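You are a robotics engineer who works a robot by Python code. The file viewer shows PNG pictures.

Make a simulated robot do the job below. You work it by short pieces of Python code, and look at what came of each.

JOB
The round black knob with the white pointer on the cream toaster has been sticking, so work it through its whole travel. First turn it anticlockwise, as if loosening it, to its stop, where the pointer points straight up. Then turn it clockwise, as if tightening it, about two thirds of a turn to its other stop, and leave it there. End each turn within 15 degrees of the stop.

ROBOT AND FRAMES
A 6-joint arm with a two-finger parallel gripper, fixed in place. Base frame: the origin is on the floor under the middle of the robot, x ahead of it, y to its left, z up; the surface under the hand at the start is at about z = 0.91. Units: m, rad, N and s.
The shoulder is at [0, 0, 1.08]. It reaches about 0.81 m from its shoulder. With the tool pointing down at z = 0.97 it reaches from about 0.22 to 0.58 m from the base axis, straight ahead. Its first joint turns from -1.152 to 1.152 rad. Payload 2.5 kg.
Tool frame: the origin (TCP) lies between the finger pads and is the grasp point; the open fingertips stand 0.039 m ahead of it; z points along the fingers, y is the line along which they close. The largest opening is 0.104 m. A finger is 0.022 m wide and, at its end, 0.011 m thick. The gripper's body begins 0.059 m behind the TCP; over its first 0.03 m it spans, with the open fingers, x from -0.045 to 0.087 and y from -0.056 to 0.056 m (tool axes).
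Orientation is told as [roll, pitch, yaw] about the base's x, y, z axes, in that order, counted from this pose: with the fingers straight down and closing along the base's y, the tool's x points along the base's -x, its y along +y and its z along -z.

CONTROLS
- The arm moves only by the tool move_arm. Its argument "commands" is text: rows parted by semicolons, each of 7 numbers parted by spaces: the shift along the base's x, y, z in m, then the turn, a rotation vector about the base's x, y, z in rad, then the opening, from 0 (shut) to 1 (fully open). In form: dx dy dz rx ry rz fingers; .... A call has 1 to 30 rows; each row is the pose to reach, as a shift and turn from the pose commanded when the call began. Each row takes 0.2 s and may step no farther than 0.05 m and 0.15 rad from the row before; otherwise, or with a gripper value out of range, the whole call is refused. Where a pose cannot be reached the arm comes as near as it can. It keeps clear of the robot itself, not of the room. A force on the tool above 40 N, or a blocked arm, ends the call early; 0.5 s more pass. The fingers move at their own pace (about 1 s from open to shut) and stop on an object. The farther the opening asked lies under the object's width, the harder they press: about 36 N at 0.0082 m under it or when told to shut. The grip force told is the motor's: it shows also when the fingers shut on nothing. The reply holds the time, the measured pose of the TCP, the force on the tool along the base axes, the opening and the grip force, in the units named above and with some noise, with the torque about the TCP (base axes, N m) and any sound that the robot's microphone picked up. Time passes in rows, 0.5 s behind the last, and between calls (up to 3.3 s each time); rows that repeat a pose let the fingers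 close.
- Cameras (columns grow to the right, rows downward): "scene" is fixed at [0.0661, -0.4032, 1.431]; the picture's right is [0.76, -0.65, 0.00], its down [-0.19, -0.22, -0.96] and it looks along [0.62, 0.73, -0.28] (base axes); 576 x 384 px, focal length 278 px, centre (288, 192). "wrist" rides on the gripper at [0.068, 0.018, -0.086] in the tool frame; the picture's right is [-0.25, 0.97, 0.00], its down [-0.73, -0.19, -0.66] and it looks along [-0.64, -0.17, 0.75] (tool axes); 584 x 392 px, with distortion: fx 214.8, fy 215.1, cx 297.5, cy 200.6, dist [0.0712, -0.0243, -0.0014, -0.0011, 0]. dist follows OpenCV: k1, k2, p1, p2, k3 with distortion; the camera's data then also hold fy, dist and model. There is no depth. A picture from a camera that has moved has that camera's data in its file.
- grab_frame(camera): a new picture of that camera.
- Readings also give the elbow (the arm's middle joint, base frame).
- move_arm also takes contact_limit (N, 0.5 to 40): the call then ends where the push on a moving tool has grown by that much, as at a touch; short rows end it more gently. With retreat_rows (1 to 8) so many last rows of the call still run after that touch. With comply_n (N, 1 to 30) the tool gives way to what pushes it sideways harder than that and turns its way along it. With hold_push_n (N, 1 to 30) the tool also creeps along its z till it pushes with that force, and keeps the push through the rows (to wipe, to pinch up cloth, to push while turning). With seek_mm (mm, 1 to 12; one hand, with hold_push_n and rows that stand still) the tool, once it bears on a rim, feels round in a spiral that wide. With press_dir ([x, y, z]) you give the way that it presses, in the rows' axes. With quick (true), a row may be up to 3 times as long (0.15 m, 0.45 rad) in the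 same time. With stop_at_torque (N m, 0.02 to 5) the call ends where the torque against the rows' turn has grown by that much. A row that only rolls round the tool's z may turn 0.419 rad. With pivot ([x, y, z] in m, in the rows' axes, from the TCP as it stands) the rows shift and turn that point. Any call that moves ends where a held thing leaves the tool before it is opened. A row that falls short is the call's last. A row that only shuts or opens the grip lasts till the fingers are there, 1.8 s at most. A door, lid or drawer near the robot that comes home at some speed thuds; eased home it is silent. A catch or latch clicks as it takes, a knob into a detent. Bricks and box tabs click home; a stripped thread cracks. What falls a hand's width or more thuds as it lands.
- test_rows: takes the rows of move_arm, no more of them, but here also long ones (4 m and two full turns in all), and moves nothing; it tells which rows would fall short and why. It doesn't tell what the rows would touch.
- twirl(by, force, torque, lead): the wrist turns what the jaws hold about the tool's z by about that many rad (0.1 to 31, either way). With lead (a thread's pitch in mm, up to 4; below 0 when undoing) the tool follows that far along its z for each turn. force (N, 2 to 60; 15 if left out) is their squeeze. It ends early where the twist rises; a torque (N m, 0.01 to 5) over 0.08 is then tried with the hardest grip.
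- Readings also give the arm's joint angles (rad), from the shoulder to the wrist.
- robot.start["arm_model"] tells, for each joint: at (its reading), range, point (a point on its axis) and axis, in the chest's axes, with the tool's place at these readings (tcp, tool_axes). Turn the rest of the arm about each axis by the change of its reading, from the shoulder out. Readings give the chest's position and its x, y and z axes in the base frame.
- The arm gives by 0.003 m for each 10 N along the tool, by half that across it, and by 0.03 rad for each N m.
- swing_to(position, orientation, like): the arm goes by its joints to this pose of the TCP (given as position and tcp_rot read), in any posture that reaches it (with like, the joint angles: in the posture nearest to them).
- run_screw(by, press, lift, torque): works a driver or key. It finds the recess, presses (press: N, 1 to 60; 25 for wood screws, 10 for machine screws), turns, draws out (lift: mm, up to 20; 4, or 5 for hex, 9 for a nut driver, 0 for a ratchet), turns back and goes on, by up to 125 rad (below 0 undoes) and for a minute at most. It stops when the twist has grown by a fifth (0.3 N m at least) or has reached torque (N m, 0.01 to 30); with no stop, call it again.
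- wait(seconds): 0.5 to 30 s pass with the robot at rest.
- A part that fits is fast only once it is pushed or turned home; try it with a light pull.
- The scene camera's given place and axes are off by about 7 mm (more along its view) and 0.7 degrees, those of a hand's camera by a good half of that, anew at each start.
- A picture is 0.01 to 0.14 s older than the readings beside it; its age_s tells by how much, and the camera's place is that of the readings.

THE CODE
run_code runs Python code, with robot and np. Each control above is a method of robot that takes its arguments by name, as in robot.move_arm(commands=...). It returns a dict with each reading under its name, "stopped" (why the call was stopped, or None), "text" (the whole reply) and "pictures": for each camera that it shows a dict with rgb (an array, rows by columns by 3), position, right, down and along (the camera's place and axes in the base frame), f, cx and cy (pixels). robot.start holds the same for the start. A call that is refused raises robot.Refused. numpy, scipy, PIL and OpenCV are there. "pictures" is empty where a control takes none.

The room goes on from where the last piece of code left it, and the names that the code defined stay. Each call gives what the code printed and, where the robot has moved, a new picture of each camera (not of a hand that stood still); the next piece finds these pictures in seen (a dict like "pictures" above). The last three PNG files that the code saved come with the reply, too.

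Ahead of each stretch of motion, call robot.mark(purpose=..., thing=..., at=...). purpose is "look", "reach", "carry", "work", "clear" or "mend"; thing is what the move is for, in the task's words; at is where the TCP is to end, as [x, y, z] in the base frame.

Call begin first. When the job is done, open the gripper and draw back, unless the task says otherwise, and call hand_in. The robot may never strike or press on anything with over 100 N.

Request:
begin()

```text
The code runs in /workdir/runs/start0.
time_s: 0.0
position: [0.4067, 0.1053, 1.1829]
tcp_rot: [0.002, 0.001, -0.001]
contact_force: [-1.2, -0.2, 0.5]
torque: [0.02, 0.01, -0.01]
opening: 0.104
finger_force: 0.0
joint angles: [-0.253, 0.386, 0.0, 1.229, -0.585, 1.85, -0.332]
elbow: [0.146, 0.0386, 1.375]
chest position: [0.0011, -0.0007, 1.0799]
chest axes: [[1.0, 0.0002, 0.0], [-0.0002, 1.0, 0.0], [0.0, 0.0, 1.0]]
at 0 s; pictures: scene, wrist
```

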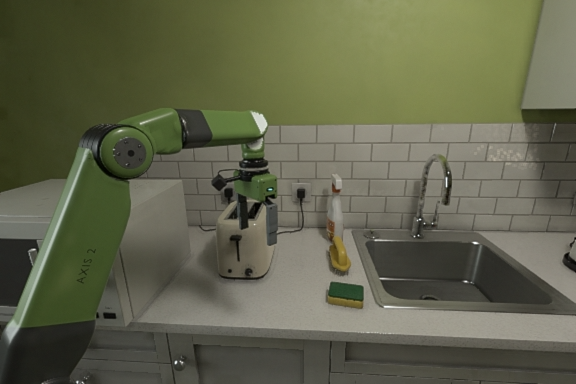

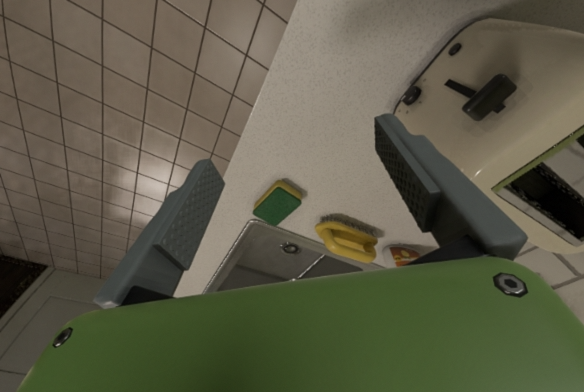

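```python
from PIL import Image
import cv2, json
S=robot.start
print(S.keys())
for k,v in S.items():
    if k!='pictures': print(k, v)
for c,p in S['pictures'].items():
    print(c,{k:v for k,v in p.items() if k!='rgb'})
def crop(p,box,s,name):
    im=Image.fromarray(p['rgb']).crop(box)
    im=im.resize((im.width*s,im.height*s),Image.BICUBIC); im.save(name)
crop(S['pictures']['scene'],(200,190,300,290),9,'a.png')
crop(S['pictures']['wrist'],(370,0,584,200),5,'b.png')
```

```text
dict_keys(['stopped', 'text', 'time_s', 'position', 'tcp_rot', 'contact_force', 'torque', 'opening', 'finger_force', 'joint angles', 'elbow', 'chest position', 'chest axes', 'pictures', 'arm_model'])
stopped None
text time_s: 0.0
position: [0.4067, 0.1053, 1.1829]
tcp_rot: [0.002, 0.001, -0.001]
contact_force: [-1.2, -0.2, 0.5]
torque: [0.02, 0.01, -0.01]
opening: 0.104
finger_force: 0.0
joint angles: [-0.253, 0.386, 0.0, 1.229, -0.585, 1.85, -0.332]
elbow: [0.146, 0.0386, 1.375]
chest position: [0.0011, -0.0007, 1.0799]
chest axes: [[1.0, 0.0002, 0.0], [-0.0002, 1.0, 0.0], [0.0, 0.0, 1.0]]
time_s 0.0
position [0.4067, 0.1053, 1.1829]
tcp_rot [0.002, 0.001, -0.001]
contact_force [-1.2, -0.2, 0.5]
torque [0.02, 0.01, -0.01]
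opening 0.104
finger_force 0.0
joint angles [-0.253, 0.386, 0.0, 1.229, -0.585, 1.85, -0.332]
elbow [0.146, 0.0386, 1.375]
chest position [0.0011, -0.0007, 1.0799]
chest axes [[1.0, 0.0002, 0.0], [-0.0002, 1.0, 0.0], [0.0, 0.0, 1.0]]
arm_model {'at': [-0.2536, 0.38589, 0.0, 1.22784, -0.58416, 1.84935, -0.33214], 'range': [[-1.11701, 1.11701], [-1.46608, 2.05949], [0.0, 0.0], [0.03491, 2.56563], [-2.86234, 2.86234], [-2.86234, 2.86234], [-3.00197, 3.00197]], 'point': [[0.0, 0.0, -0.115], [0.0, 0.0, 0.0], [0.0361, 0.0093, 0.0917], [0.1448, 0.0375, 0.2954], [0.2295, 0.0595, 0.3191], [0.407, 0.1055, 0.3112], [0.4071, 0.1056, 0.2472]], 'axis': [[0.0, 0.0, -1.0], [-0.2509, 0.968, 0.0], [0.0, 0.0, 0.0], [-0.2509, 0.968, 0.0], [0.9671, 0.2506, -0.043], [0.2826, 0.8194, -0.4986], [0.0006, 0.0017, -1.0]], 'slides': [False, False, False, False, False, False, False], 'tcp': [0.4072, 0.1058, 0.1027], 'tool_axes': [[-1.0, 0.0, -0.0006], [0.0, 1.0, 0.0017], [0.0006, 0.0017, -1.0]]}
scene {'position': array([ 0.0661, -0.4032,  1.431 ]), 'right': array([ 0.7584, -0.6518,  0.    ]), 'down': array([-0.1854, -0.2158, -0.9587]), 'along': array([ 0.6249,  0.7271, -0.2845]), 'f': 277.5, 'cx': 288.0, 'cy': 192.0, 'age_s': 0.05}
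wrist {'position': array([0.3386, 0.1232, 1.2697]), 'right': array([0.2533, 0.9674, 0.0016]), 'down': array([ 0.7294, -0.192 ,  0.6566]), 'along': array([ 0.6355, -0.1651, -0.7542]), 'f': 214.8, 'cx': 297.5, 'cy': 200.6, 'fy': 215.1, 'dist': array([ 0.0712, -0.0243, -0.0014, -0.0011,  0.    ]), 'model': 'radial', 'age_s': 0.037}
at 0 s; pictures: a.png, b.png
```

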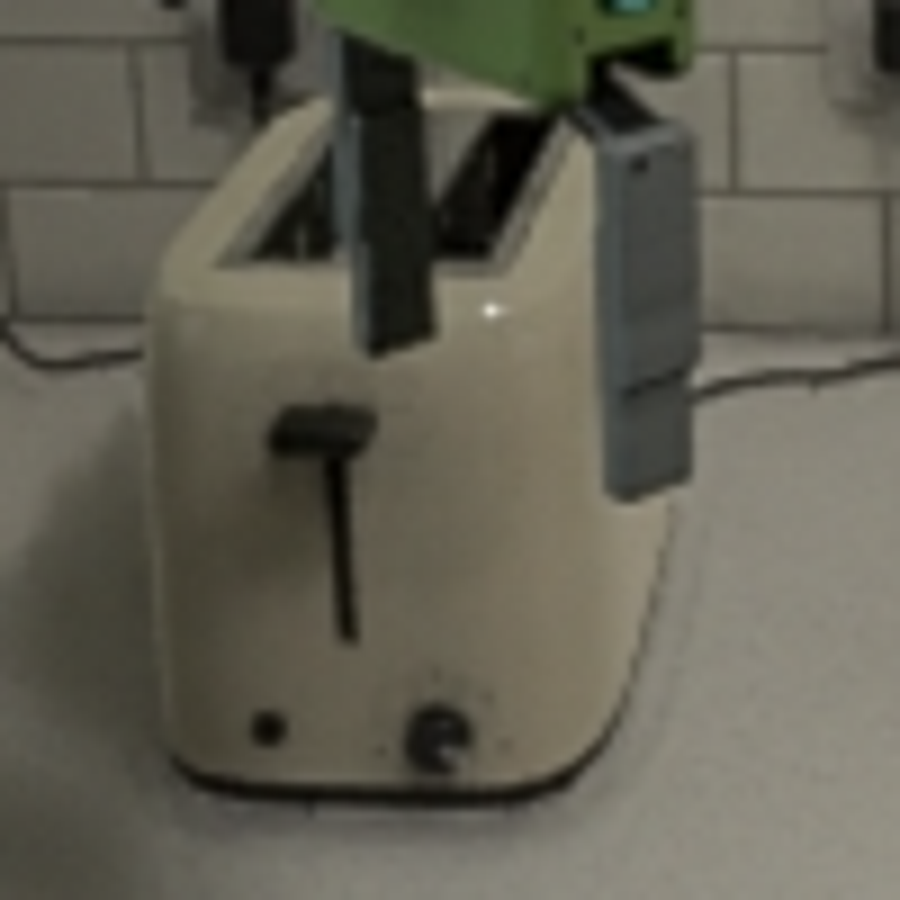

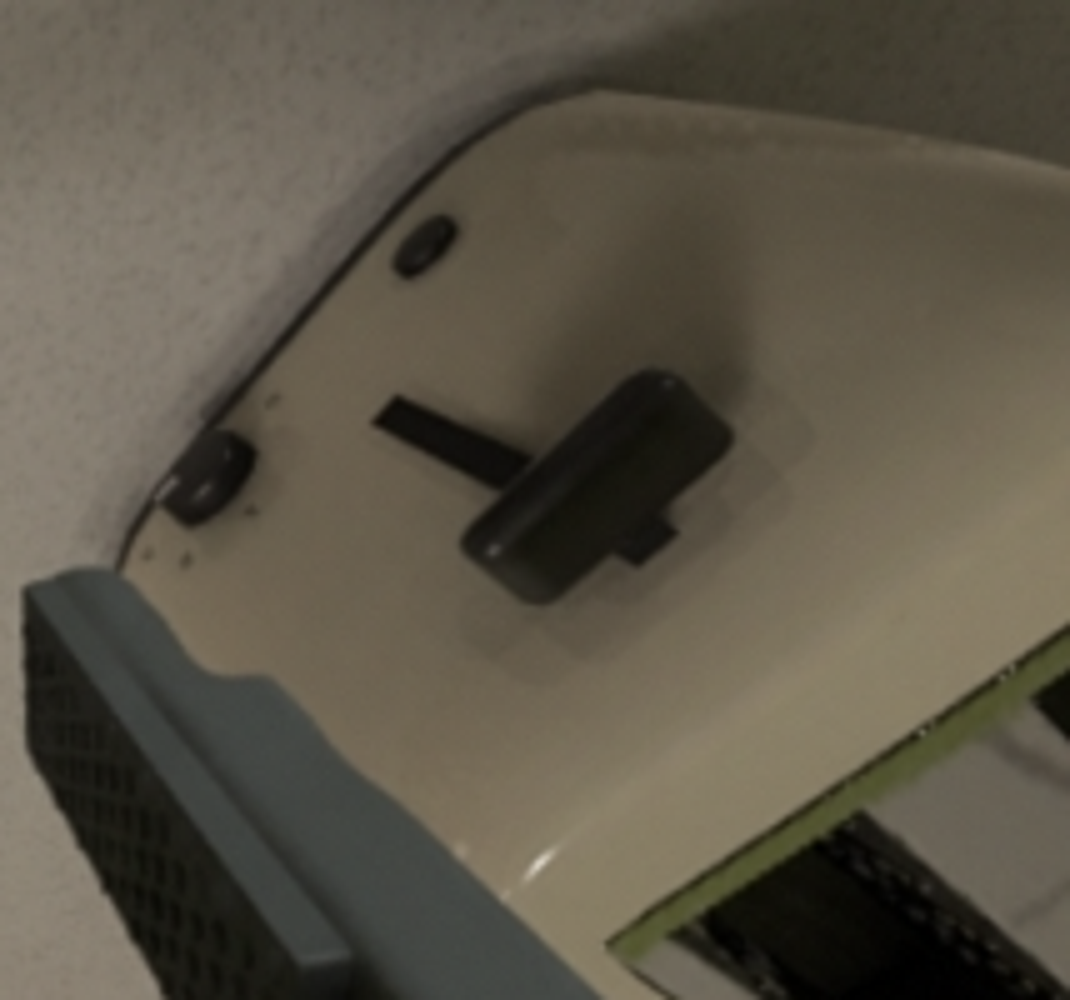

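```python
np.set_printoptions(precision=4,suppress=True)
def ray(p,u,v):
    if 'dist' in p:
        K=np.array([[p['f'],0,p['cx']],[0,p['fy'],p['cy']],[0,0,1]])
        x,y=cv2.undistortPoints(np.array([[[u,v]]],float),K,np.array(p['dist']))[0,0]
    else:
        x,y=(u-p['cx'])/p['f'],(v-p['cy'])/p['f']
    d=x*np.array(p['right'])+y*np.array(p['down'])+np.array(p['along'])
    return np.array(p['position']),d/np.linalg.norm(d)
def proj(p,X):
    X=np.atleast_2d(X)-p['position']
    c=np.stack([X@p['right'],X@p['down'],X@p['along']],1)
    if 'dist' in p:
        K=np.array([[p['f'],0,p['cx']],[0,p['fy'],p['cy']],[0,0,1]])
        return cv2.projectPoints(c,np.zeros(3),np.zeros(3),K,np.array(p['dist']))[0][:,0]
    return c[:,:2]/c[:,2:]*p['f']+[p['cx'],p['cy']]
def tri(*rs):
    A=np.zeros((3,3));b=np.zeros(3)
    for o,d in rs:
        M=np.eye(3)-np.outer(d,d);A+=M;b+=M@o
    X=np.linalg.solve(A,b)
    return X,[float(np.linalg.norm(np.cross(X-o,d))) for o,d in rs]
def onz(r,z):
    o,d=r; return o+d*(z-o[2])/d[2]
sc=S['pictures']['scene'];wr=S['pictures']['wrist']
a=lambda x,y:ray(sc,200+x/9-.5,190+y/9-.5)
b=lambda x,y:ray(wr,370+x/5-.5,y/5-.5)
print('knob',tri(a(437,742),b(197,470)))
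print('button',tri(a(268,729),b(422,244)))
print('slot bottom',tri(a(348,642),b(386,408)))
print('lever',tri(a(322,430),b(598,485)))
print('top plate corner',tri(a(505,275),b(605,945)))
for z in(0.91,0.915):
  print('base scene',[onz(a(*q),z) for q in [(220,797),(300,801),(400,803),(520,803)]])
  print('base wrist',[onz(b(*q),z) for q in [(160,490),(230,397),(300,315),(380,222),(440,160)]])
print('edge wrist',[onz(ray(wr,*q),.91) for q in [(297,0),(262,90),(226,170),(175,292)]])
print('edge scene',[onz(ray(sc,*q),.91) for q in [(140,322),(300,329),(450,335),(570,340)]])
print('microwave',[onz(ray(sc,*q),.91) for q in [(127,326),(190,260)]])
print('sponge',[onz(ray(sc,*q),.91) for q in [(327,303),(362,308)]])
print('brush',[onz(ray(sc,*q),.91) for q in [(340,274),(335,250)]])
Image.fromarray(sc['rgb']).resize((1728,1152),Image.BICUBIC).save('a.png')
Image.fromarray(wr['rgb']).resize((1752,1176),Image.BICUBIC).save('b.png')
```

```text
knob (array([0.4616, 0.2469, 0.9507]), [0.0005524094511904416, 0.0005524094511903837])
button (array([0.4241, 0.2949, 0.9484]), [0.0002466772757015337, 0.00024667727570165616])
slot bottom (array([0.4465, 0.2754, 0.9826]), [0.00031322400721157793, 0.0003132240072115045])
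lever (array([0.4359, 0.2656, 1.0695]), [0.00036401226516218256, 0.00036401226516224615])
top plate corner (array([0.5102, 0.2669, 1.1039]), [0.0001288520314490501, 0.00012885203144941766])
base scene [array([0.4174, 0.3227, 0.91  ]), array([0.4379, 0.3018, 0.91  ]), array([0.4644, 0.2775, 0.91  ]), array([0.4969, 0.2496, 0.91  ])]
base wrist [array([0.4795, 0.2525, 0.91  ]), array([0.4588, 0.2702, 0.91  ]), array([0.4428, 0.2866, 0.91  ]), array([0.4264, 0.3037, 0.91  ]), array([0.4166, 0.3159, 0.91  ])]
base scene [array([0.4141, 0.3158, 0.915 ]), array([0.4344, 0.2951, 0.915 ]), array([0.4606, 0.271 , 0.915 ]), array([0.4928, 0.2433, 0.915 ])]
base wrist [array([0.4775, 0.2507, 0.915 ]), array([0.4571, 0.2682, 0.915 ]), array([0.4414, 0.2843, 0.915 ]), array([0.4252, 0.3011, 0.915 ]), array([0.4156, 0.3132, 0.915 ])]
edge wrist [array([0.3344, 0.1245, 0.91  ]), array([0.4139, 0.0487, 0.91  ]), array([ 0.5294, -0.0708,  0.91  ]), array([ 0.9316, -0.4575,  0.91  ])]
edge scene [array([0.161 , 0.2882, 0.91  ]), array([0.4553, 0.0041, 0.91  ]), array([ 0.7166, -0.2457,  0.91  ]), array([ 0.915 , -0.4362,  0.91  ])]
microwave [array([0.1326, 0.2946, 0.91  ]), array([0.3787, 0.5039, 0.91  ])]
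sponge [array([0.5788, 0.0251, 0.91  ]), array([ 0.6361, -0.0511,  0.91  ])]
brush [array([0.7196, 0.0934, 0.91  ]), array([0.8339, 0.211 , 0.91  ])]
at 0 s; pictures: a.png, b.png
```

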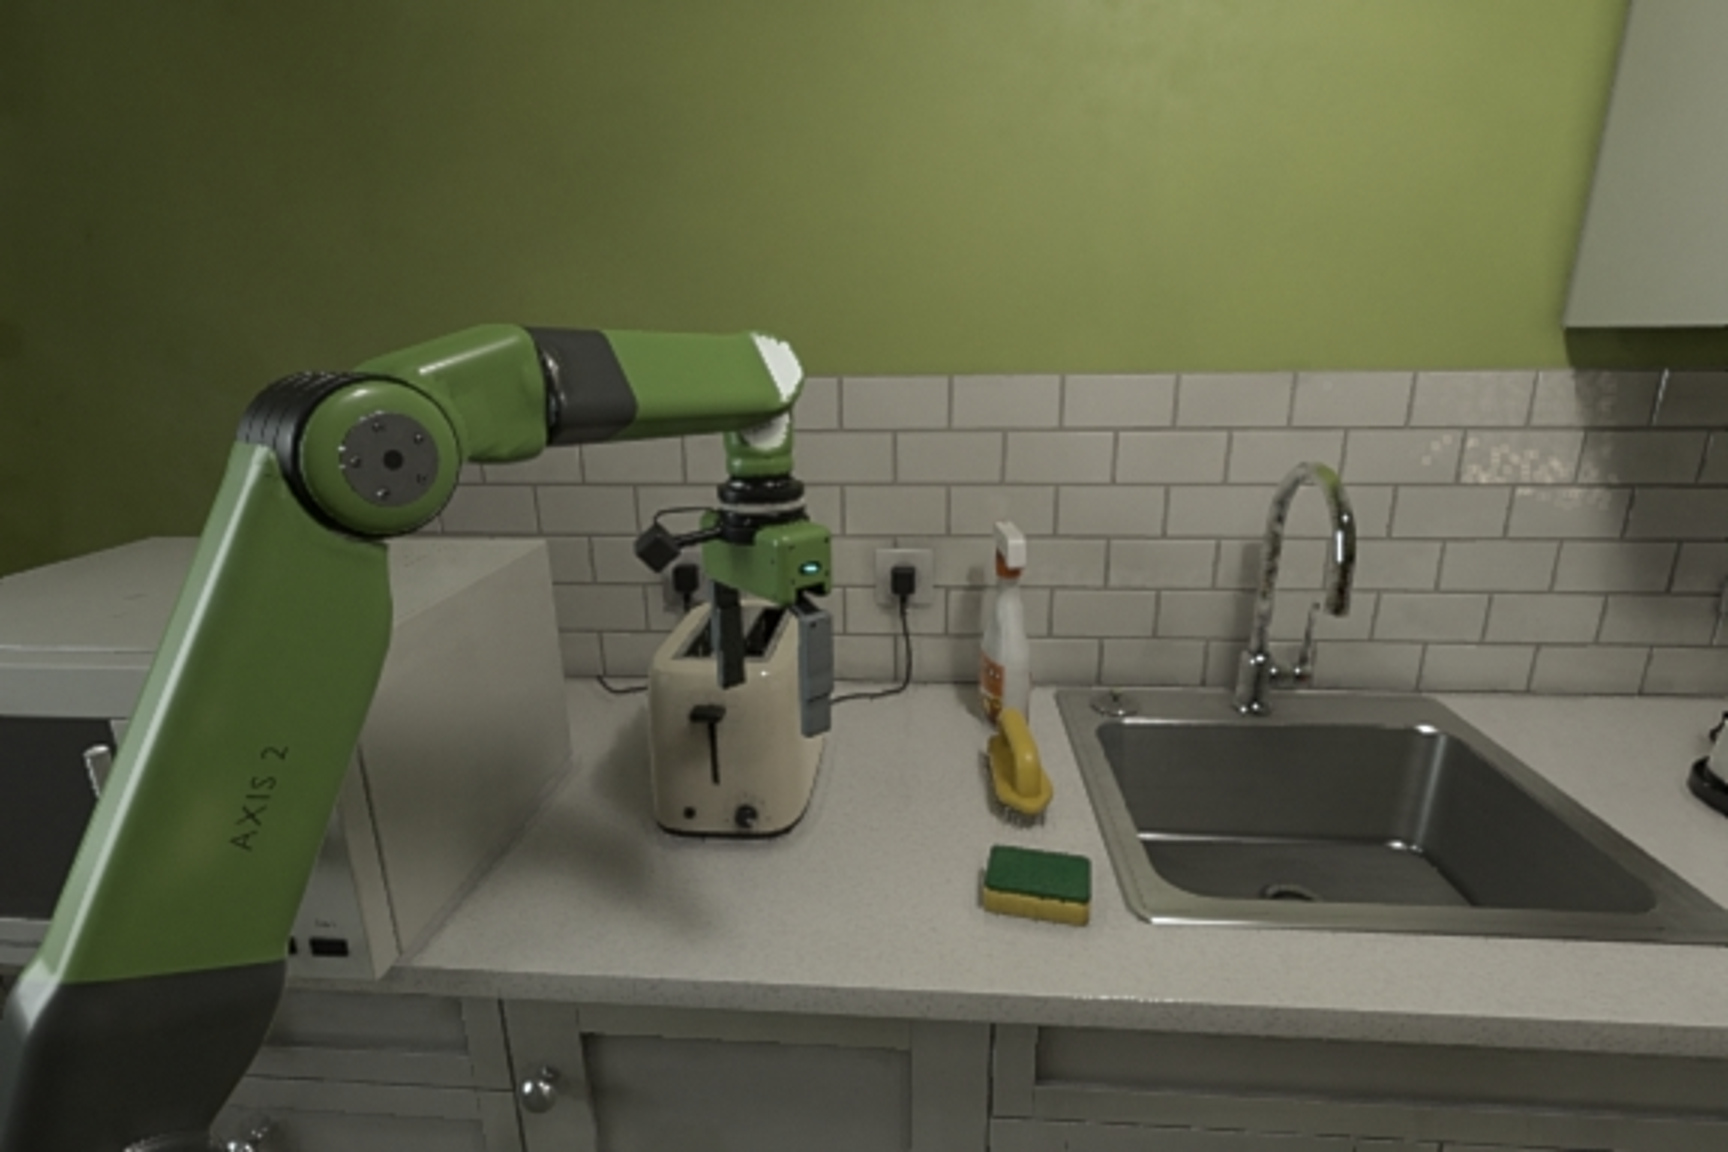

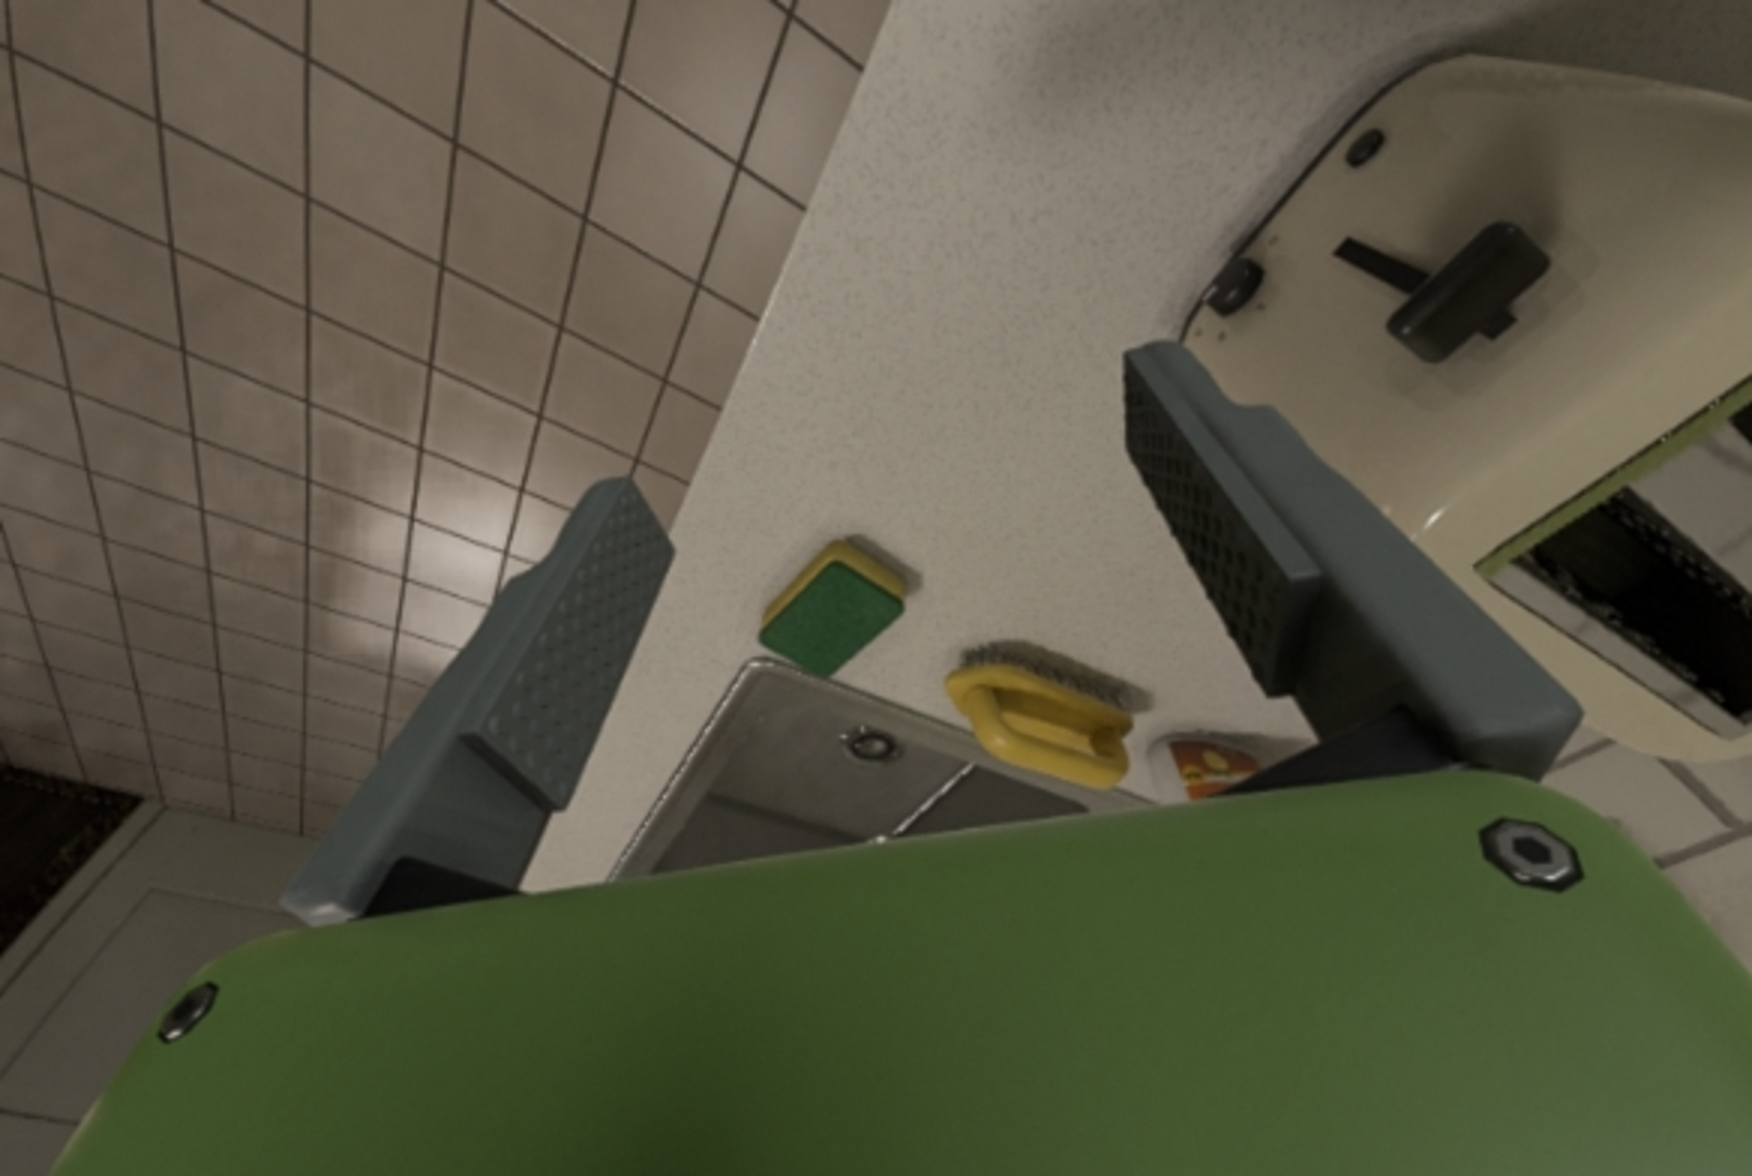

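```python
from scipy.spatial.transform import Rotation as Ro
def avg(cam,n=8):
    fs=[robot.grab_frame(camera=cam) for _ in range(n)]
    ps=[f['pictures'][cam] if 'pictures' in f else f for f in fs]
    p=dict(ps[-1]); p['rgb']=np.mean([q['rgb'].astype(float) for q in ps],0)
    return p
sc0=avg('scene');wr0=avg('wrist')
def show(p,box,s,name,pts=None,lines=None,g=0.7):
    im=np.clip(255*(p['rgb']/255.)**g,0,255).astype(np.uint8)[box[1]:box[3],box[0]:box[2]]
    im=cv2.resize(im,None,fx=s,fy=s,interpolation=cv2.INTER_CUBIC)
    f=lambda X:((proj(p,X)+.5-box[:2])*s)
    if pts is not None:
        for q in f(pts): cv2.circle(im,tuple(int(round(v)) for v in q),2,(255,0,0),-1)
    for L in (lines or []):
        cv2.polylines(im,[np.round(f(L)).astype(np.int32)],False,(255,0,0),1,cv2.LINE_AA)
    Image.fromarray(im).save(name)
R0=np.diag([-1.,1,-1])
P0=np.array(S['position'])
def rect(x0,x1,y0,y1,z): return np.array([[x0,y0,z],[x1,y0,z],[x1,y1,z],[x0,y1,z],[x0,y0,z]])
L=[rect(-.045,.087,-.056,.056,-.059),rect(-.011,.011,.052,.063,.039),rect(-.011,.011,-.063,-.052,.039)]
show(sc0,(200,130,300,255),9,'a.png',lines=[P0+l@R0.T for l in L])
show(wr0,(392,72,436,120),22,'b.png')
show(sc0,(232,256,266,286),30,'c.png')
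```

```text
at 0 s; pictures: a.png, b.png, c.png
```

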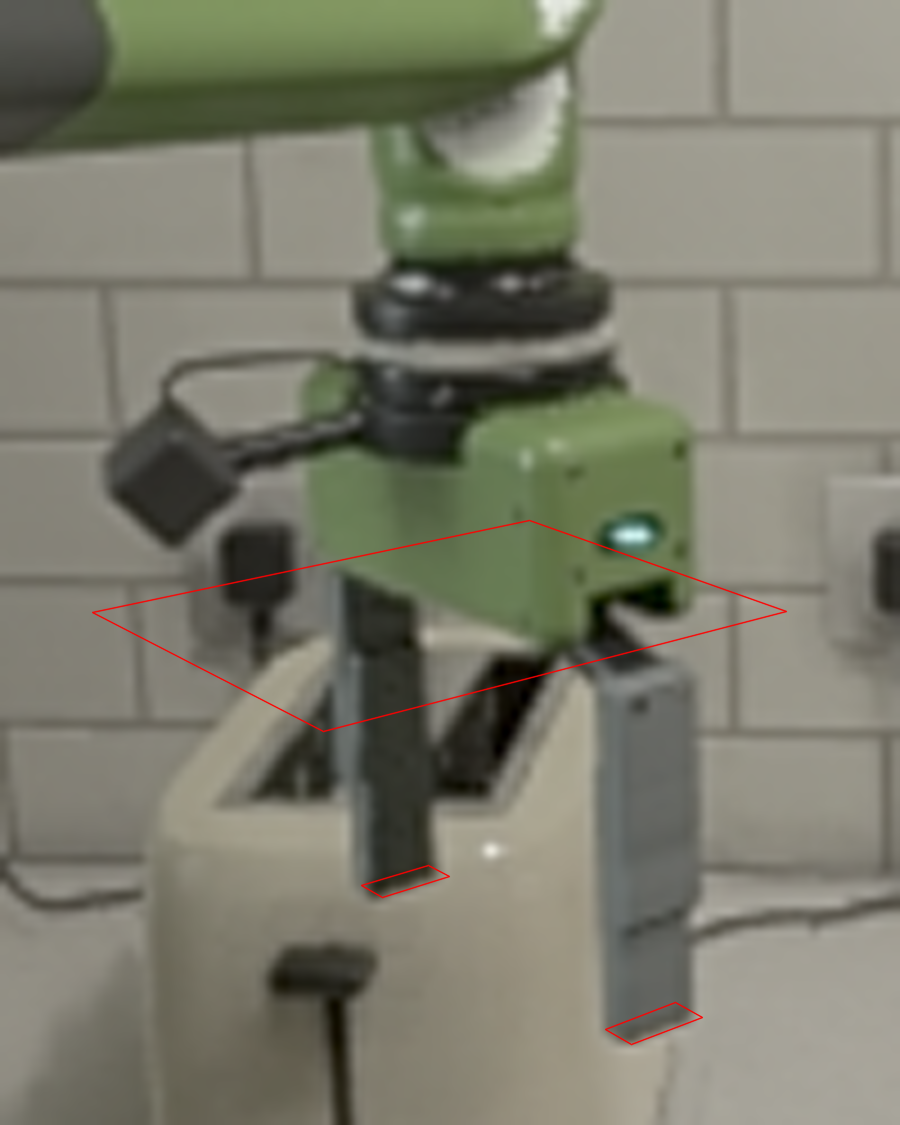

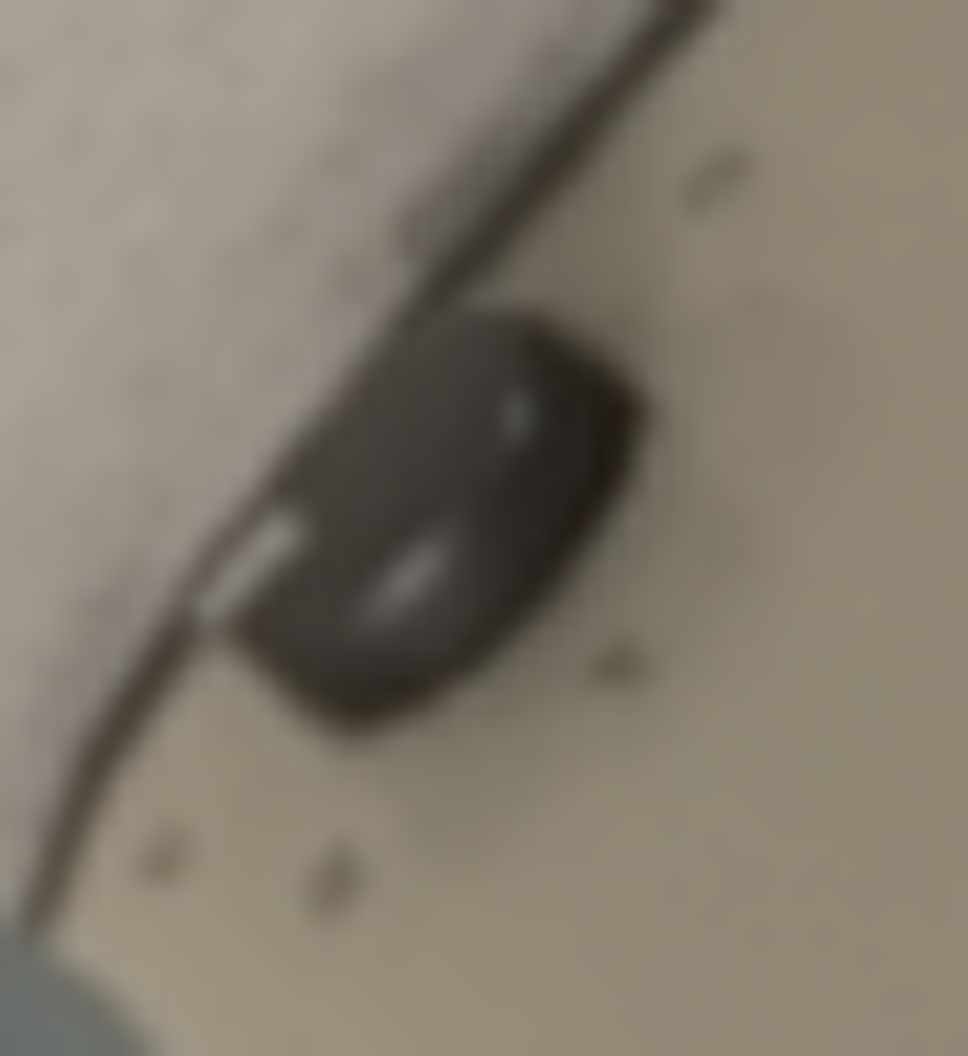

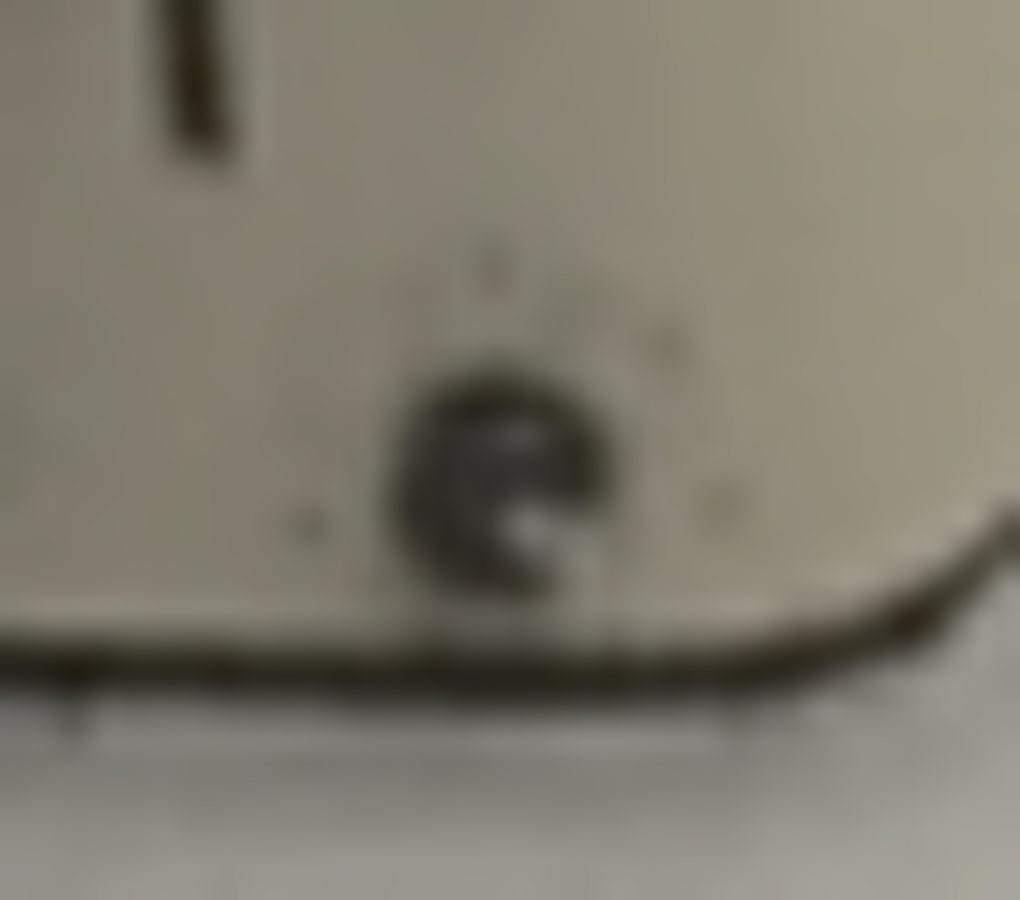

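```python
from scipy.optimize import least_squares
M=S['arm_model']; idx=[0,1,3,4,5,6]
q0=np.array(M['at'])[idx]; rng=np.array(M['range'])[idx]
pts=np.array(M['point'])[idx]+[0,0,1.08]; axs=np.array(M['axis'])[idx]; axs/=np.linalg.norm(axs,axis=1)[:,None]
tcp0=np.array(M['tcp'])+[0,0,1.08]; Rt0=Ro.from_matrix(np.array(M['tool_axes']).T).as_matrix()
def fk(q,full=False):
    R=np.eye(3);t=np.zeros(3);J=[]
    for i in range(6):
        J.append(R@pts[i]+t)
        Ri=Ro.from_rotvec(axs[i]*(q[i]-q0[i])).as_matrix()
        t=t+R@(pts[i]-Ri@pts[i]);R=R@Ri
    return (R@tcp0+t,R@Rt0,J) if full else (R@tcp0+t,R@Rt0)
def ik(P,R,qs):
    def f(q):
        p,r=fk(q);return np.r_[p-P,0.2*Ro.from_matrix(r@R.T).as_rotvec()]
    s=least_squares(f,np.clip(qs,rng[:,0]+1e-4,rng[:,1]-1e-4),bounds=(rng[:,0],rng[:,1]))
    return s.x,np.linalg.norm(s.fun)
# fit of body's visible corner
for uv in [(560,652),(690,612),(315,560)]:
    o,d=ray(sc0,200+uv[0]/9-.5,130+uv[1]/9-.5)
    X=onz((o,d),P0[2]+.059); print('body corner',R0.T@(X-P0))
yaw=np.radians(45.5); n=np.array([np.cos(yaw),np.sin(yaw),0]); t=np.array([n[1],-n[0],0]); Z=np.array([0,0,1.])
K=np.array([0.4616,0.2469,0.950])  # centre of knob's front
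def pose(th,ph,gx=0.006,gz=0.032,back=0.,dep=0.005):
    # tool point (gx,0,gz) lies on the knob's axis, dep behind its front; ph>0 = clockwise seen from the front
    th=np.radians(th);z=n*np.cos(th)-Z*np.sin(th);x=n*np.sin(th)+Z*np.cos(th);y=np.cross(z,x)
    R=Ro.from_rotvec(n*np.radians(ph)).as_matrix()@np.stack([x,y,z],1)
    return K+n*dep-R@np.array([gx,0,gz])-back*R[:,2],R
def box(x0,x1,y0,y1,z0,z1): return np.array([[x,y,z] for x in(x0,x1) for y in(y0,y1) for z in(z0,z1)])
big=box(-.045,.087,-.056,.056,-.089,-.059); vis=box(-.022,.022,-.056,.056,-.11,-.059); fin=box(-.011,.011,-.032,.032,-.059,.039)
for th in(20,25,30,35,40):
    print(th,[(ph,[round(float((pose(th,ph)[0]+B@pose(th,ph)[1].T)[:,2].min()-.91),3) for B in(big,vis,fin)]) for ph in(30,40,50,60,70)])
rs=np.random.default_rng(0)
for ph in(60,40,0,-40,-60):
    P,R=pose(30,ph);sol=[]
    for k in range(25):
        q,e=ik(P,R,np.r_[q0[:3],rs.uniform(-2.8,2.8,3)])
        if e<1e-4 and not any(np.abs(q-s).max()<.01 for s in sol): sol.append(q)
    print(ph,P,sol)
```

```text
body corner [ 0.0165 -0.0453 -0.059 ]
body corner [-0.0263 -0.0408 -0.059 ]
body corner [ 0.0212  0.0604 -0.059 ]
20 [(30, [-0.003, 0.016, 0.008]), (40, [-0.009, 0.008, 0.005]), (50, [-0.014, 0.0, 0.004]), (60, [-0.017, -0.006, 0.003]), (70, [-0.018, -0.011, 0.004])]
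25 [(30, [0.005, 0.023, 0.008]), (40, [-0.002, 0.014, 0.005]), (50, [-0.008, 0.006, 0.004]), (60, [-0.012, -0.002, 0.003]), (70, [-0.015, -0.008, 0.004])]
30 [(30, [0.013, 0.03, 0.008]), (40, [0.005, 0.02, 0.005]), (50, [-0.002, 0.011, 0.004]), (60, [-0.008, 0.002, 0.003]), (70, [-0.012, -0.005, 0.004])]
35 [(30, [0.021, 0.037, 0.008]), (40, [0.012, 0.026, 0.006]), (50, [0.004, 0.016, 0.004]), (60, [-0.003, 0.006, 0.003]), (70, [-0.009, -0.003, 0.004])]
40 [(30, [0.029, 0.044, 0.009]), (40, [0.019, 0.032, 0.006]), (50, [0.01, 0.021, 0.004]), (60, [0.001, 0.01, 0.004]), (70, [-0.006, 0.0, 0.004])]
60 [0.4503 0.222  0.9554] [array([-0.0768,  0.9275,  1.9025, -0.8622, -1.4363, -1.3149]), array([-0.0769,  0.9272,  1.9028,  1.4554,  1.4363,  1.0027])]
40 [0.4485 0.2237 0.9583] [array([-0.1289,  0.8206,  1.9934,  1.6405,  1.2056,  0.7645]), array([-0.1287,  0.8209,  1.9932, -0.8381, -1.2056, -1.7142])]
0 [0.4436 0.2286 0.9608] [array([-0.3046,  0.6908,  2.1705, -0.35  , -0.941 , -2.7115]), array([-0.3048,  0.6906,  2.1705,  2.2934,  0.9407, -0.0677])]
-40 [0.4386 0.2334 0.9583] [array([-0.5206,  0.7498,  2.271 ,  0.4311, -1.2437,  2.7049])]
-60 [0.4369 0.2351 0.9554] [array([-0.6035,  0.8511,  2.2715,  0.729 , -1.5475,  2.4837])]
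at 0 s; pictures: none, as the robot has not moved
```

```python
cw=np.array([.068,.018,-.086]); cr=np.array([-.25,.97,0]);cd=np.array([-.73,-.19,-.66]);ca=np.array([-.64,-.17,.75])
def cambox(w,h,d0,d1): return np.array([cw+cr*i*w+cd*j*h-ca*k for i in(-1,1) for j in(-1,1) for k in(d0,d1)])
CB=cambox(.014,.014,0,.028)
def edges(B): return [B[[i,j]] for i in range(8) for j in range(i) if bin(i^j).count('1')==1]
show(sc0,(200,140,300,215),11,'a.png',lines=[P0+l@R0.T for l in edges(CB)+edges(box(-.023,.023,-.053,.053,-.105,-.059))])
def pose(th,ph,back=0.,dep=0.009,dl=0.0015,up=0.):
    # leading fingertip corner lies dep behind the knob's front and dl off its axis; camera below
    th=np.radians(th);z=n*np.cos(th)-Z*np.sin(th);x=-(n*np.sin(th)+Z*np.cos(th));y=np.cross(z,x)
    Q=Ro.from_rotvec(n*np.radians(ph)).as_matrix();R=Q@np.stack([x,y,z],1)
    return K+n*(dep-back)+Q@Z*dl+Z*up-R@np.array([-.011,0,.039]),R
mid=box(-.045,.045,-.056,.056,-.11,-.059); fin=np.r_[box(-.011,.011,-.028,.028,0,.039),box(-.012,.012,-.037,.037,-.059,-.02)]
for th in(30,35,40,45):
    print(th)
    q=np.array([-.1,.8,2,-.8,-1.2,1.4])
    for ph in(60,50,42,20,0,-20,-42,-50,-60):
        P,R=pose(th,ph);q,e=ik(P,R,q)
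        print('  ',ph,[round(float((P+B@R.T)[:,2].min()-.91),3) for B in(mid,vis,CB,fin)],'front gap',round(float(((K-(P+mid@R.T))@n).min()),3),q,round(e,4))
```

```text
30
   60 [-0.007, 0.002, 0.036, 0.007] front gap 0.059 [-0.068   0.9227  1.9163 -0.8653 -1.4428  1.8207] 0.0
   50 [-0.002, 0.011, 0.032, 0.007] front gap 0.059 [-0.0909  0.8668  1.9611 -0.8671 -1.3244  1.6272] 0.0
   42 [0.004, 0.019, 0.029, 0.008] front gap 0.059 [-0.1139  0.8249  1.9984 -0.8476 -1.2344  1.4639] 0.0
   20 [0.023, 0.041, 0.02, 0.014] front gap 0.059 [-0.1984  0.7305  2.1017 -0.6746 -1.0295  0.9579] 0.0
   0 [0.042, 0.062, 0.014, 0.022] front gap 0.059 [-0.2983  0.6839  2.1871 -0.3491 -0.9516  0.4277] 0.0
   -20 [0.023, 0.041, 0.008, 0.014] front gap 0.059 [-0.4103  0.6873  2.2528  0.0611 -1.0337 -0.0723] 0.0
   -42 [0.004, 0.019, -0.001, 0.008] front gap 0.059 [-0.5279  0.7535  2.2906  0.4662 -1.2877 -0.457 ] 0.0
   -50 [-0.002, 0.011, -0.003, 0.007] front gap 0.059 [-0.5643  0.792   2.2937  0.5916 -1.4065 -0.5525] 0.0
   -60 [-0.007, 0.002, -0.004, 0.007] front gap 0.059 [-0.6026  0.8485  2.2893  0.7344 -1.5663 -0.6462] 0.0
35
   60 [-0.003, 0.007, 0.042, 0.007] front gap 0.052 [-0.0558  0.9215  1.8396 -1.0096 -1.4143  1.9257] 0.0
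   50 [0.005, 0.017, 0.04, 0.008] front gap 0.052 [-0.0809  0.8573  1.8911 -1.0272 -1.2764  1.7406] 0.0
   42 [0.011, 0.025, 0.039, 0.009] front gap 0.052 [-0.1063  0.8087  1.9339 -1.0192 -1.1682  1.5829] 0.0
   20 [0.032, 0.05, 0.034, 0.015] front gap 0.052 [-0.2004  0.6975  2.0521 -0.8571 -0.9012  1.0703] 0.0
   0 [0.052, 0.071, 0.029, 0.023] front gap 0.052 [-0.3135  0.6399  2.1496 -0.464  -0.7693  0.4621] 0.0
   -20 [0.032, 0.05, 0.022, 0.015] front gap 0.052 [-0.4416  0.6396  2.2248  0.0724 -0.846  -0.1484] 0.0
   -42 [0.011, 0.025, 0.01, 0.009] front gap 0.052 [-0.5766  0.7122  2.2681  0.5524 -1.1413 -0.5645] 0.0
   -50 [0.005, 0.017, 0.007, 0.008] front gap 0.052 [-0.6184  0.7556  2.2717  0.689  -1.2775 -0.6531] 0.0
   -60 [-0.003, 0.007, 0.004, 0.007] front gap 0.052 [-0.6621  0.8198  2.2666  0.8405 -1.4577 -0.7325] 0.0
40
   60 [0.002, 0.011, 0.049, 0.008] front gap 0.044 [-0.0487  0.9276  1.7553 -1.1427 -1.41    2.043 ] 0.0
   50 [0.011, 0.022, 0.049, 0.009] front gap 0.044 [-0.0757  0.8557  1.8132 -1.1806 -1.2553  1.8705] 0.0
   42 [0.019, 0.032, 0.048, 0.01] front gap 0.044 [-0.1031  0.8011  1.8611 -1.19   -1.1306  1.7239] 0.0
   20 [0.041, 0.058, 0.047, 0.016] front gap 0.044 [-0.2055  0.6744  1.9931 -1.0706 -0.8001  1.2325] 0.0
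   0 [0.062, 0.079, 0.045, 0.025] front gap 0.044 [-0.3299  0.6063  2.1016 -0.6208 -0.5951  0.5452] 0.0
   -20 [0.041, 0.058, 0.036, 0.016] front gap 0.044 [-0.4719  0.6017  2.1851  0.1061 -0.659  -0.2466] 0.0
   -42 [0.019, 0.032, 0.021, 0.01] front gap 0.044 [-0.6216  0.6788  2.2332  0.664  -1.0026 -0.6985] 0.0
   -50 [0.011, 0.022, 0.017, 0.009] front gap 0.044 [-0.6678  0.7262  2.2372  0.8049 -1.1561 -0.7757] 0.0
   -60 [0.002, 0.011, 0.011, 0.008] front gap 0.044 [-0.716   0.7967  2.2315  0.9567 -1.3551 -0.8367] 0.0
45
   60 [0.007, 0.015, 0.055, 0.009] front gap 0.036 [-0.0462  0.9409  1.6633 -1.2614 -1.4294  2.1683] 0.0
   50 [0.017, 0.028, 0.057, 0.01] front gap 0.036 [-0.0747  0.8621  1.7276 -1.3225 -1.261   2.0107] 0.0
   42 [0.026, 0.038, 0.058, 0.011] front gap 0.036 [-0.1038  0.802   1.7806 -1.3538 -1.123   1.8795] 0.0
   20 [0.05, 0.065, 0.059, 0.017] front gap 0.036 [-0.2132  0.6614  1.9254 -1.3132 -0.7353  1.4454] 0.0
   0 [0.071, 0.087, 0.058, 0.026] front gap 0.036 [-0.3471  0.5836  2.0438 -0.8635 -0.4379  0.7238] 0.0
   -20 [0.05, 0.065, 0.05, 0.017] front gap 0.036 [-0.5007  0.5746  2.1346  0.1884 -0.4771 -0.3921] 0.0
   -42 [0.026, 0.038, 0.032, 0.011] front gap 0.036 [-0.6621  0.6547  2.1867  0.8115 -0.8805 -0.8653] 0.0
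   -50 [0.017, 0.028, 0.026, 0.01] front gap 0.036 [-0.7117  0.705   2.191   0.9454 -1.0504 -0.922 ] 0.0
   -60 [0.007, 0.015, 0.019, 0.009] front gap 0.036 [-0.7633  0.7804  2.1849  1.0871 -1.2658 -0.9576] 0.0
at 0 s; pictures: a.png
```

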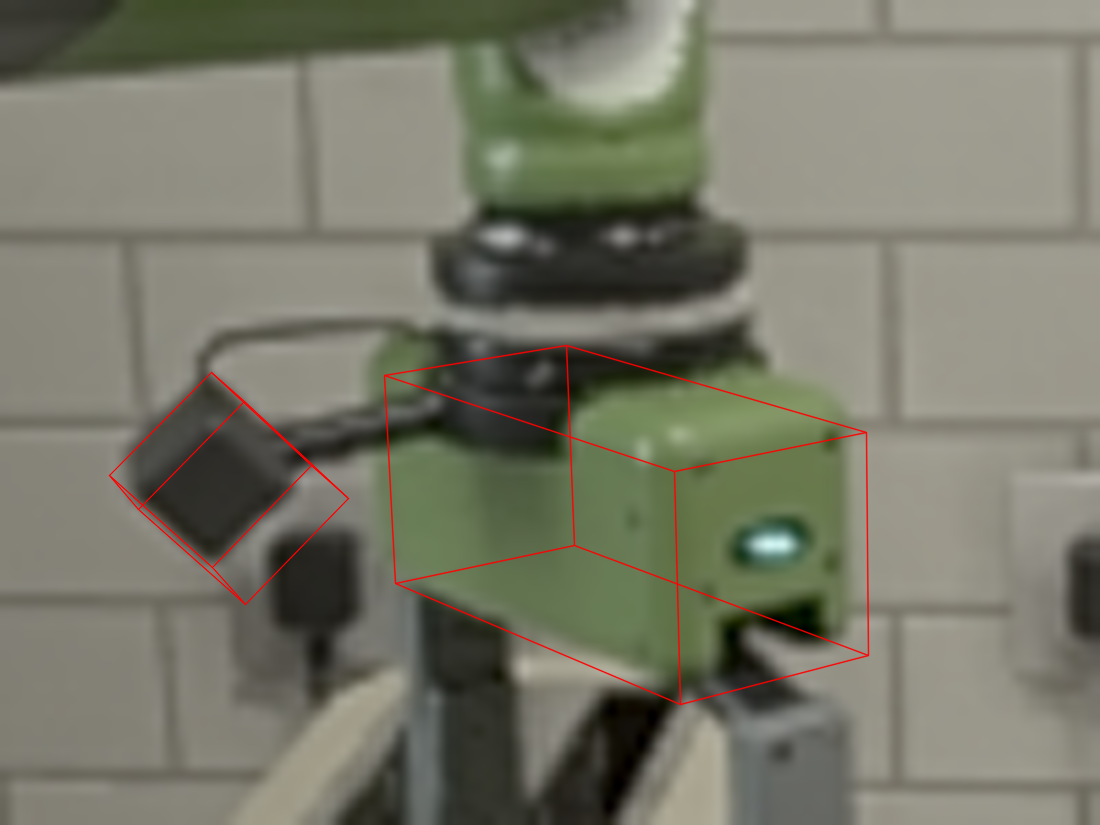

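```python
TH=38
openf=box(-.012,.012,-.07,.07,-.059,.039)
Pp,Rp=pose(TH,25,back=0.06,up=0.035)
qp,e=ik(Pp,Rp,np.array([-.2,.7,2,-1,-.9,1.2]));print(Pp,qp,e)
for s in np.linspace(0,1,13):
    q=q0+(qp-q0)*s;P,R,J=fk(q,True)
    A=P+np.r_[openf,mid,CB]@R.T
    print(round(s,2),P,'max n',round((A@n).max(),3),'min z',round(A[:,2].min(),3),'t',round((A@t).min(),3),round((A@t).max(),3))
def rpy(R): return Ro.from_matrix(R@R0.T).as_euler('xyz')
def Rof(r): return Ro.from_euler('xyz',r).as_matrix()@R0
print(rpy(Rp), 'microwave side t', np.array([0.1326,0.2946,0])@t)
print(Rof(S['tcp_rot'])@cw+P0, wr['position'])
```

```text
[0.4046 0.1788 1.0003] [-0.0716  0.5328  2.1772 -1.114  -0.9569  1.3043] 2.6388473435428907e-12
0.0 [0.4072 0.1058 1.1827] max n 0.432 min z 1.144 t 0.123 0.288
0.08 [0.4367 0.0755 1.159 ] max n 0.432 min z 1.111 t 0.149 0.321
0.17 [0.4645 0.051  1.14  ] max n 0.433 min z 1.086 t 0.176 0.362
0.25 [0.4899 0.0339 1.1242] max n 0.435 min z 1.067 t 0.2 0.395
0.33 [0.5119 0.0255 1.1098] max n 0.44 min z 1.051 t 0.22 0.42
0.42 [0.529  0.0261 1.0954] max n 0.454 min z 1.038 t 0.234 0.434
0.5 [0.5398 0.0352 1.0801] max n 0.47 min z 1.026 t 0.24 0.438
0.58 [0.5424 0.0519 1.0635] max n 0.484 min z 1.013 t 0.235 0.43
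0.67 [0.5356 0.0745 1.0463] max n 0.493 min z 1.002 t 0.222 0.41
0.75 [0.5182 0.1008 1.0295] max n 0.496 min z 0.993 t 0.203 0.378
0.83 [0.4901 0.1286 1.0149] max n 0.49 min z 0.973 t 0.18 0.335
0.92 [0.4518 0.1554 1.0045] max n 0.475 min z 0.953 t 0.141 0.287
1.0 [0.4046 0.1788 1.0003] max n 0.449 min z 0.94 t 0.086 0.258
[ 0.6482 -0.7955  0.2983] microwave side t -0.11191085970489159
[0.3388 0.1232 1.269 ] [0.3386 0.1232 1.2697]
at 0 s; pictures: none, as the robot has not moved
```

```python
Pp,Rp=pose(TH,25,back=0.07,up=0.04)
qp,e=ik(Pp,Rp,qp)
robot.mark(purpose="reach",thing="round black knob on the toaster",at=[float(v) for v in Pp])
r=robot.swing_to(position=[float(v) for v in Pp],orientation=[float(v) for v in rpy(Rp)],like=[float(v) for v in np.insert(qp,2,0)])
print(r['text']);print(qp,Pp,rpy(Rp))
```

```text
time_s: 4.3
position: [0.3972, 0.1711, 1.0038]
tcp_rot: [0.647, -0.798, 0.296]
contact_force: [-0.1, -0.1, 0.2]
torque: [-0.01, -0.02, -0.03]
opening: 0.104
finger_force: 0.1
joint angles: [-0.052, 0.506, 0.0, 2.21, -1.121, -0.967, 1.299]
elbow: [0.1809, 0.0062, 1.3558]
chest position: [0.0011, -0.0007, 1.0799]
chest axes: [[1.0, 0.0, 0.0], [0.0, 1.0, 0.0], [0.0, 0.0, 1.0]]
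[-0.0511  0.5059  2.2045 -1.1309 -0.9671  1.3091] [0.3976 0.1717 1.0053] [ 0.6482 -0.7955  0.2983]
at 4 s; pictures: scene, wrist
```

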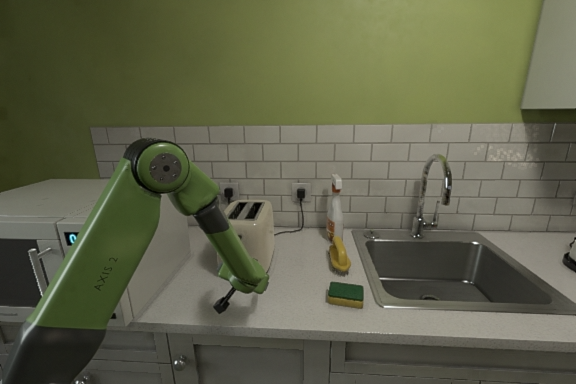

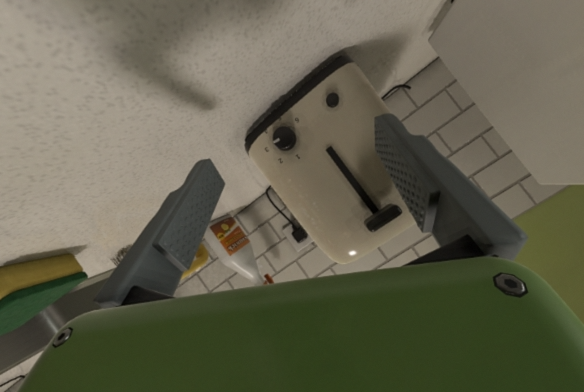

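```python
r1=r; wr1=avg('wrist')
print({k:v for k,v in wr1.items() if k!='rgb'})
show(wr1,(255,110,315,170),16,'a.png',pts=[K])
show(wr1,(235,40,415,270),5,'b.png',pts=[K])
P1=np.array(r['position']);R1=Rof(r['tcp_rot'])
L=[rect(-.011,.011,.052,.063,.039),rect(-.011,.011,-.063,-.052,.039)]
show(wr1,(80,90,540,320),4,'c.png',lines=[P1+l@R1.T for l in L])
```

```text
{'position': array([0.307 , 0.1048, 1.0111]), 'right': array([-0.4566,  0.6667,  0.5891]), 'down': array([ 0.3665, -0.4624,  0.8073]), 'along': array([ 0.8106,  0.5845, -0.0332]), 'f': 214.8, 'cx': 297.5, 'cy': 200.6, 'fy': 215.1, 'dist': array([ 0.0712, -0.0243, -0.0014, -0.0011,  0.    ]), 'model': 'radial', 'age_s': 0.042}
at 4 s; pictures: a.png, b.png, c.png
```

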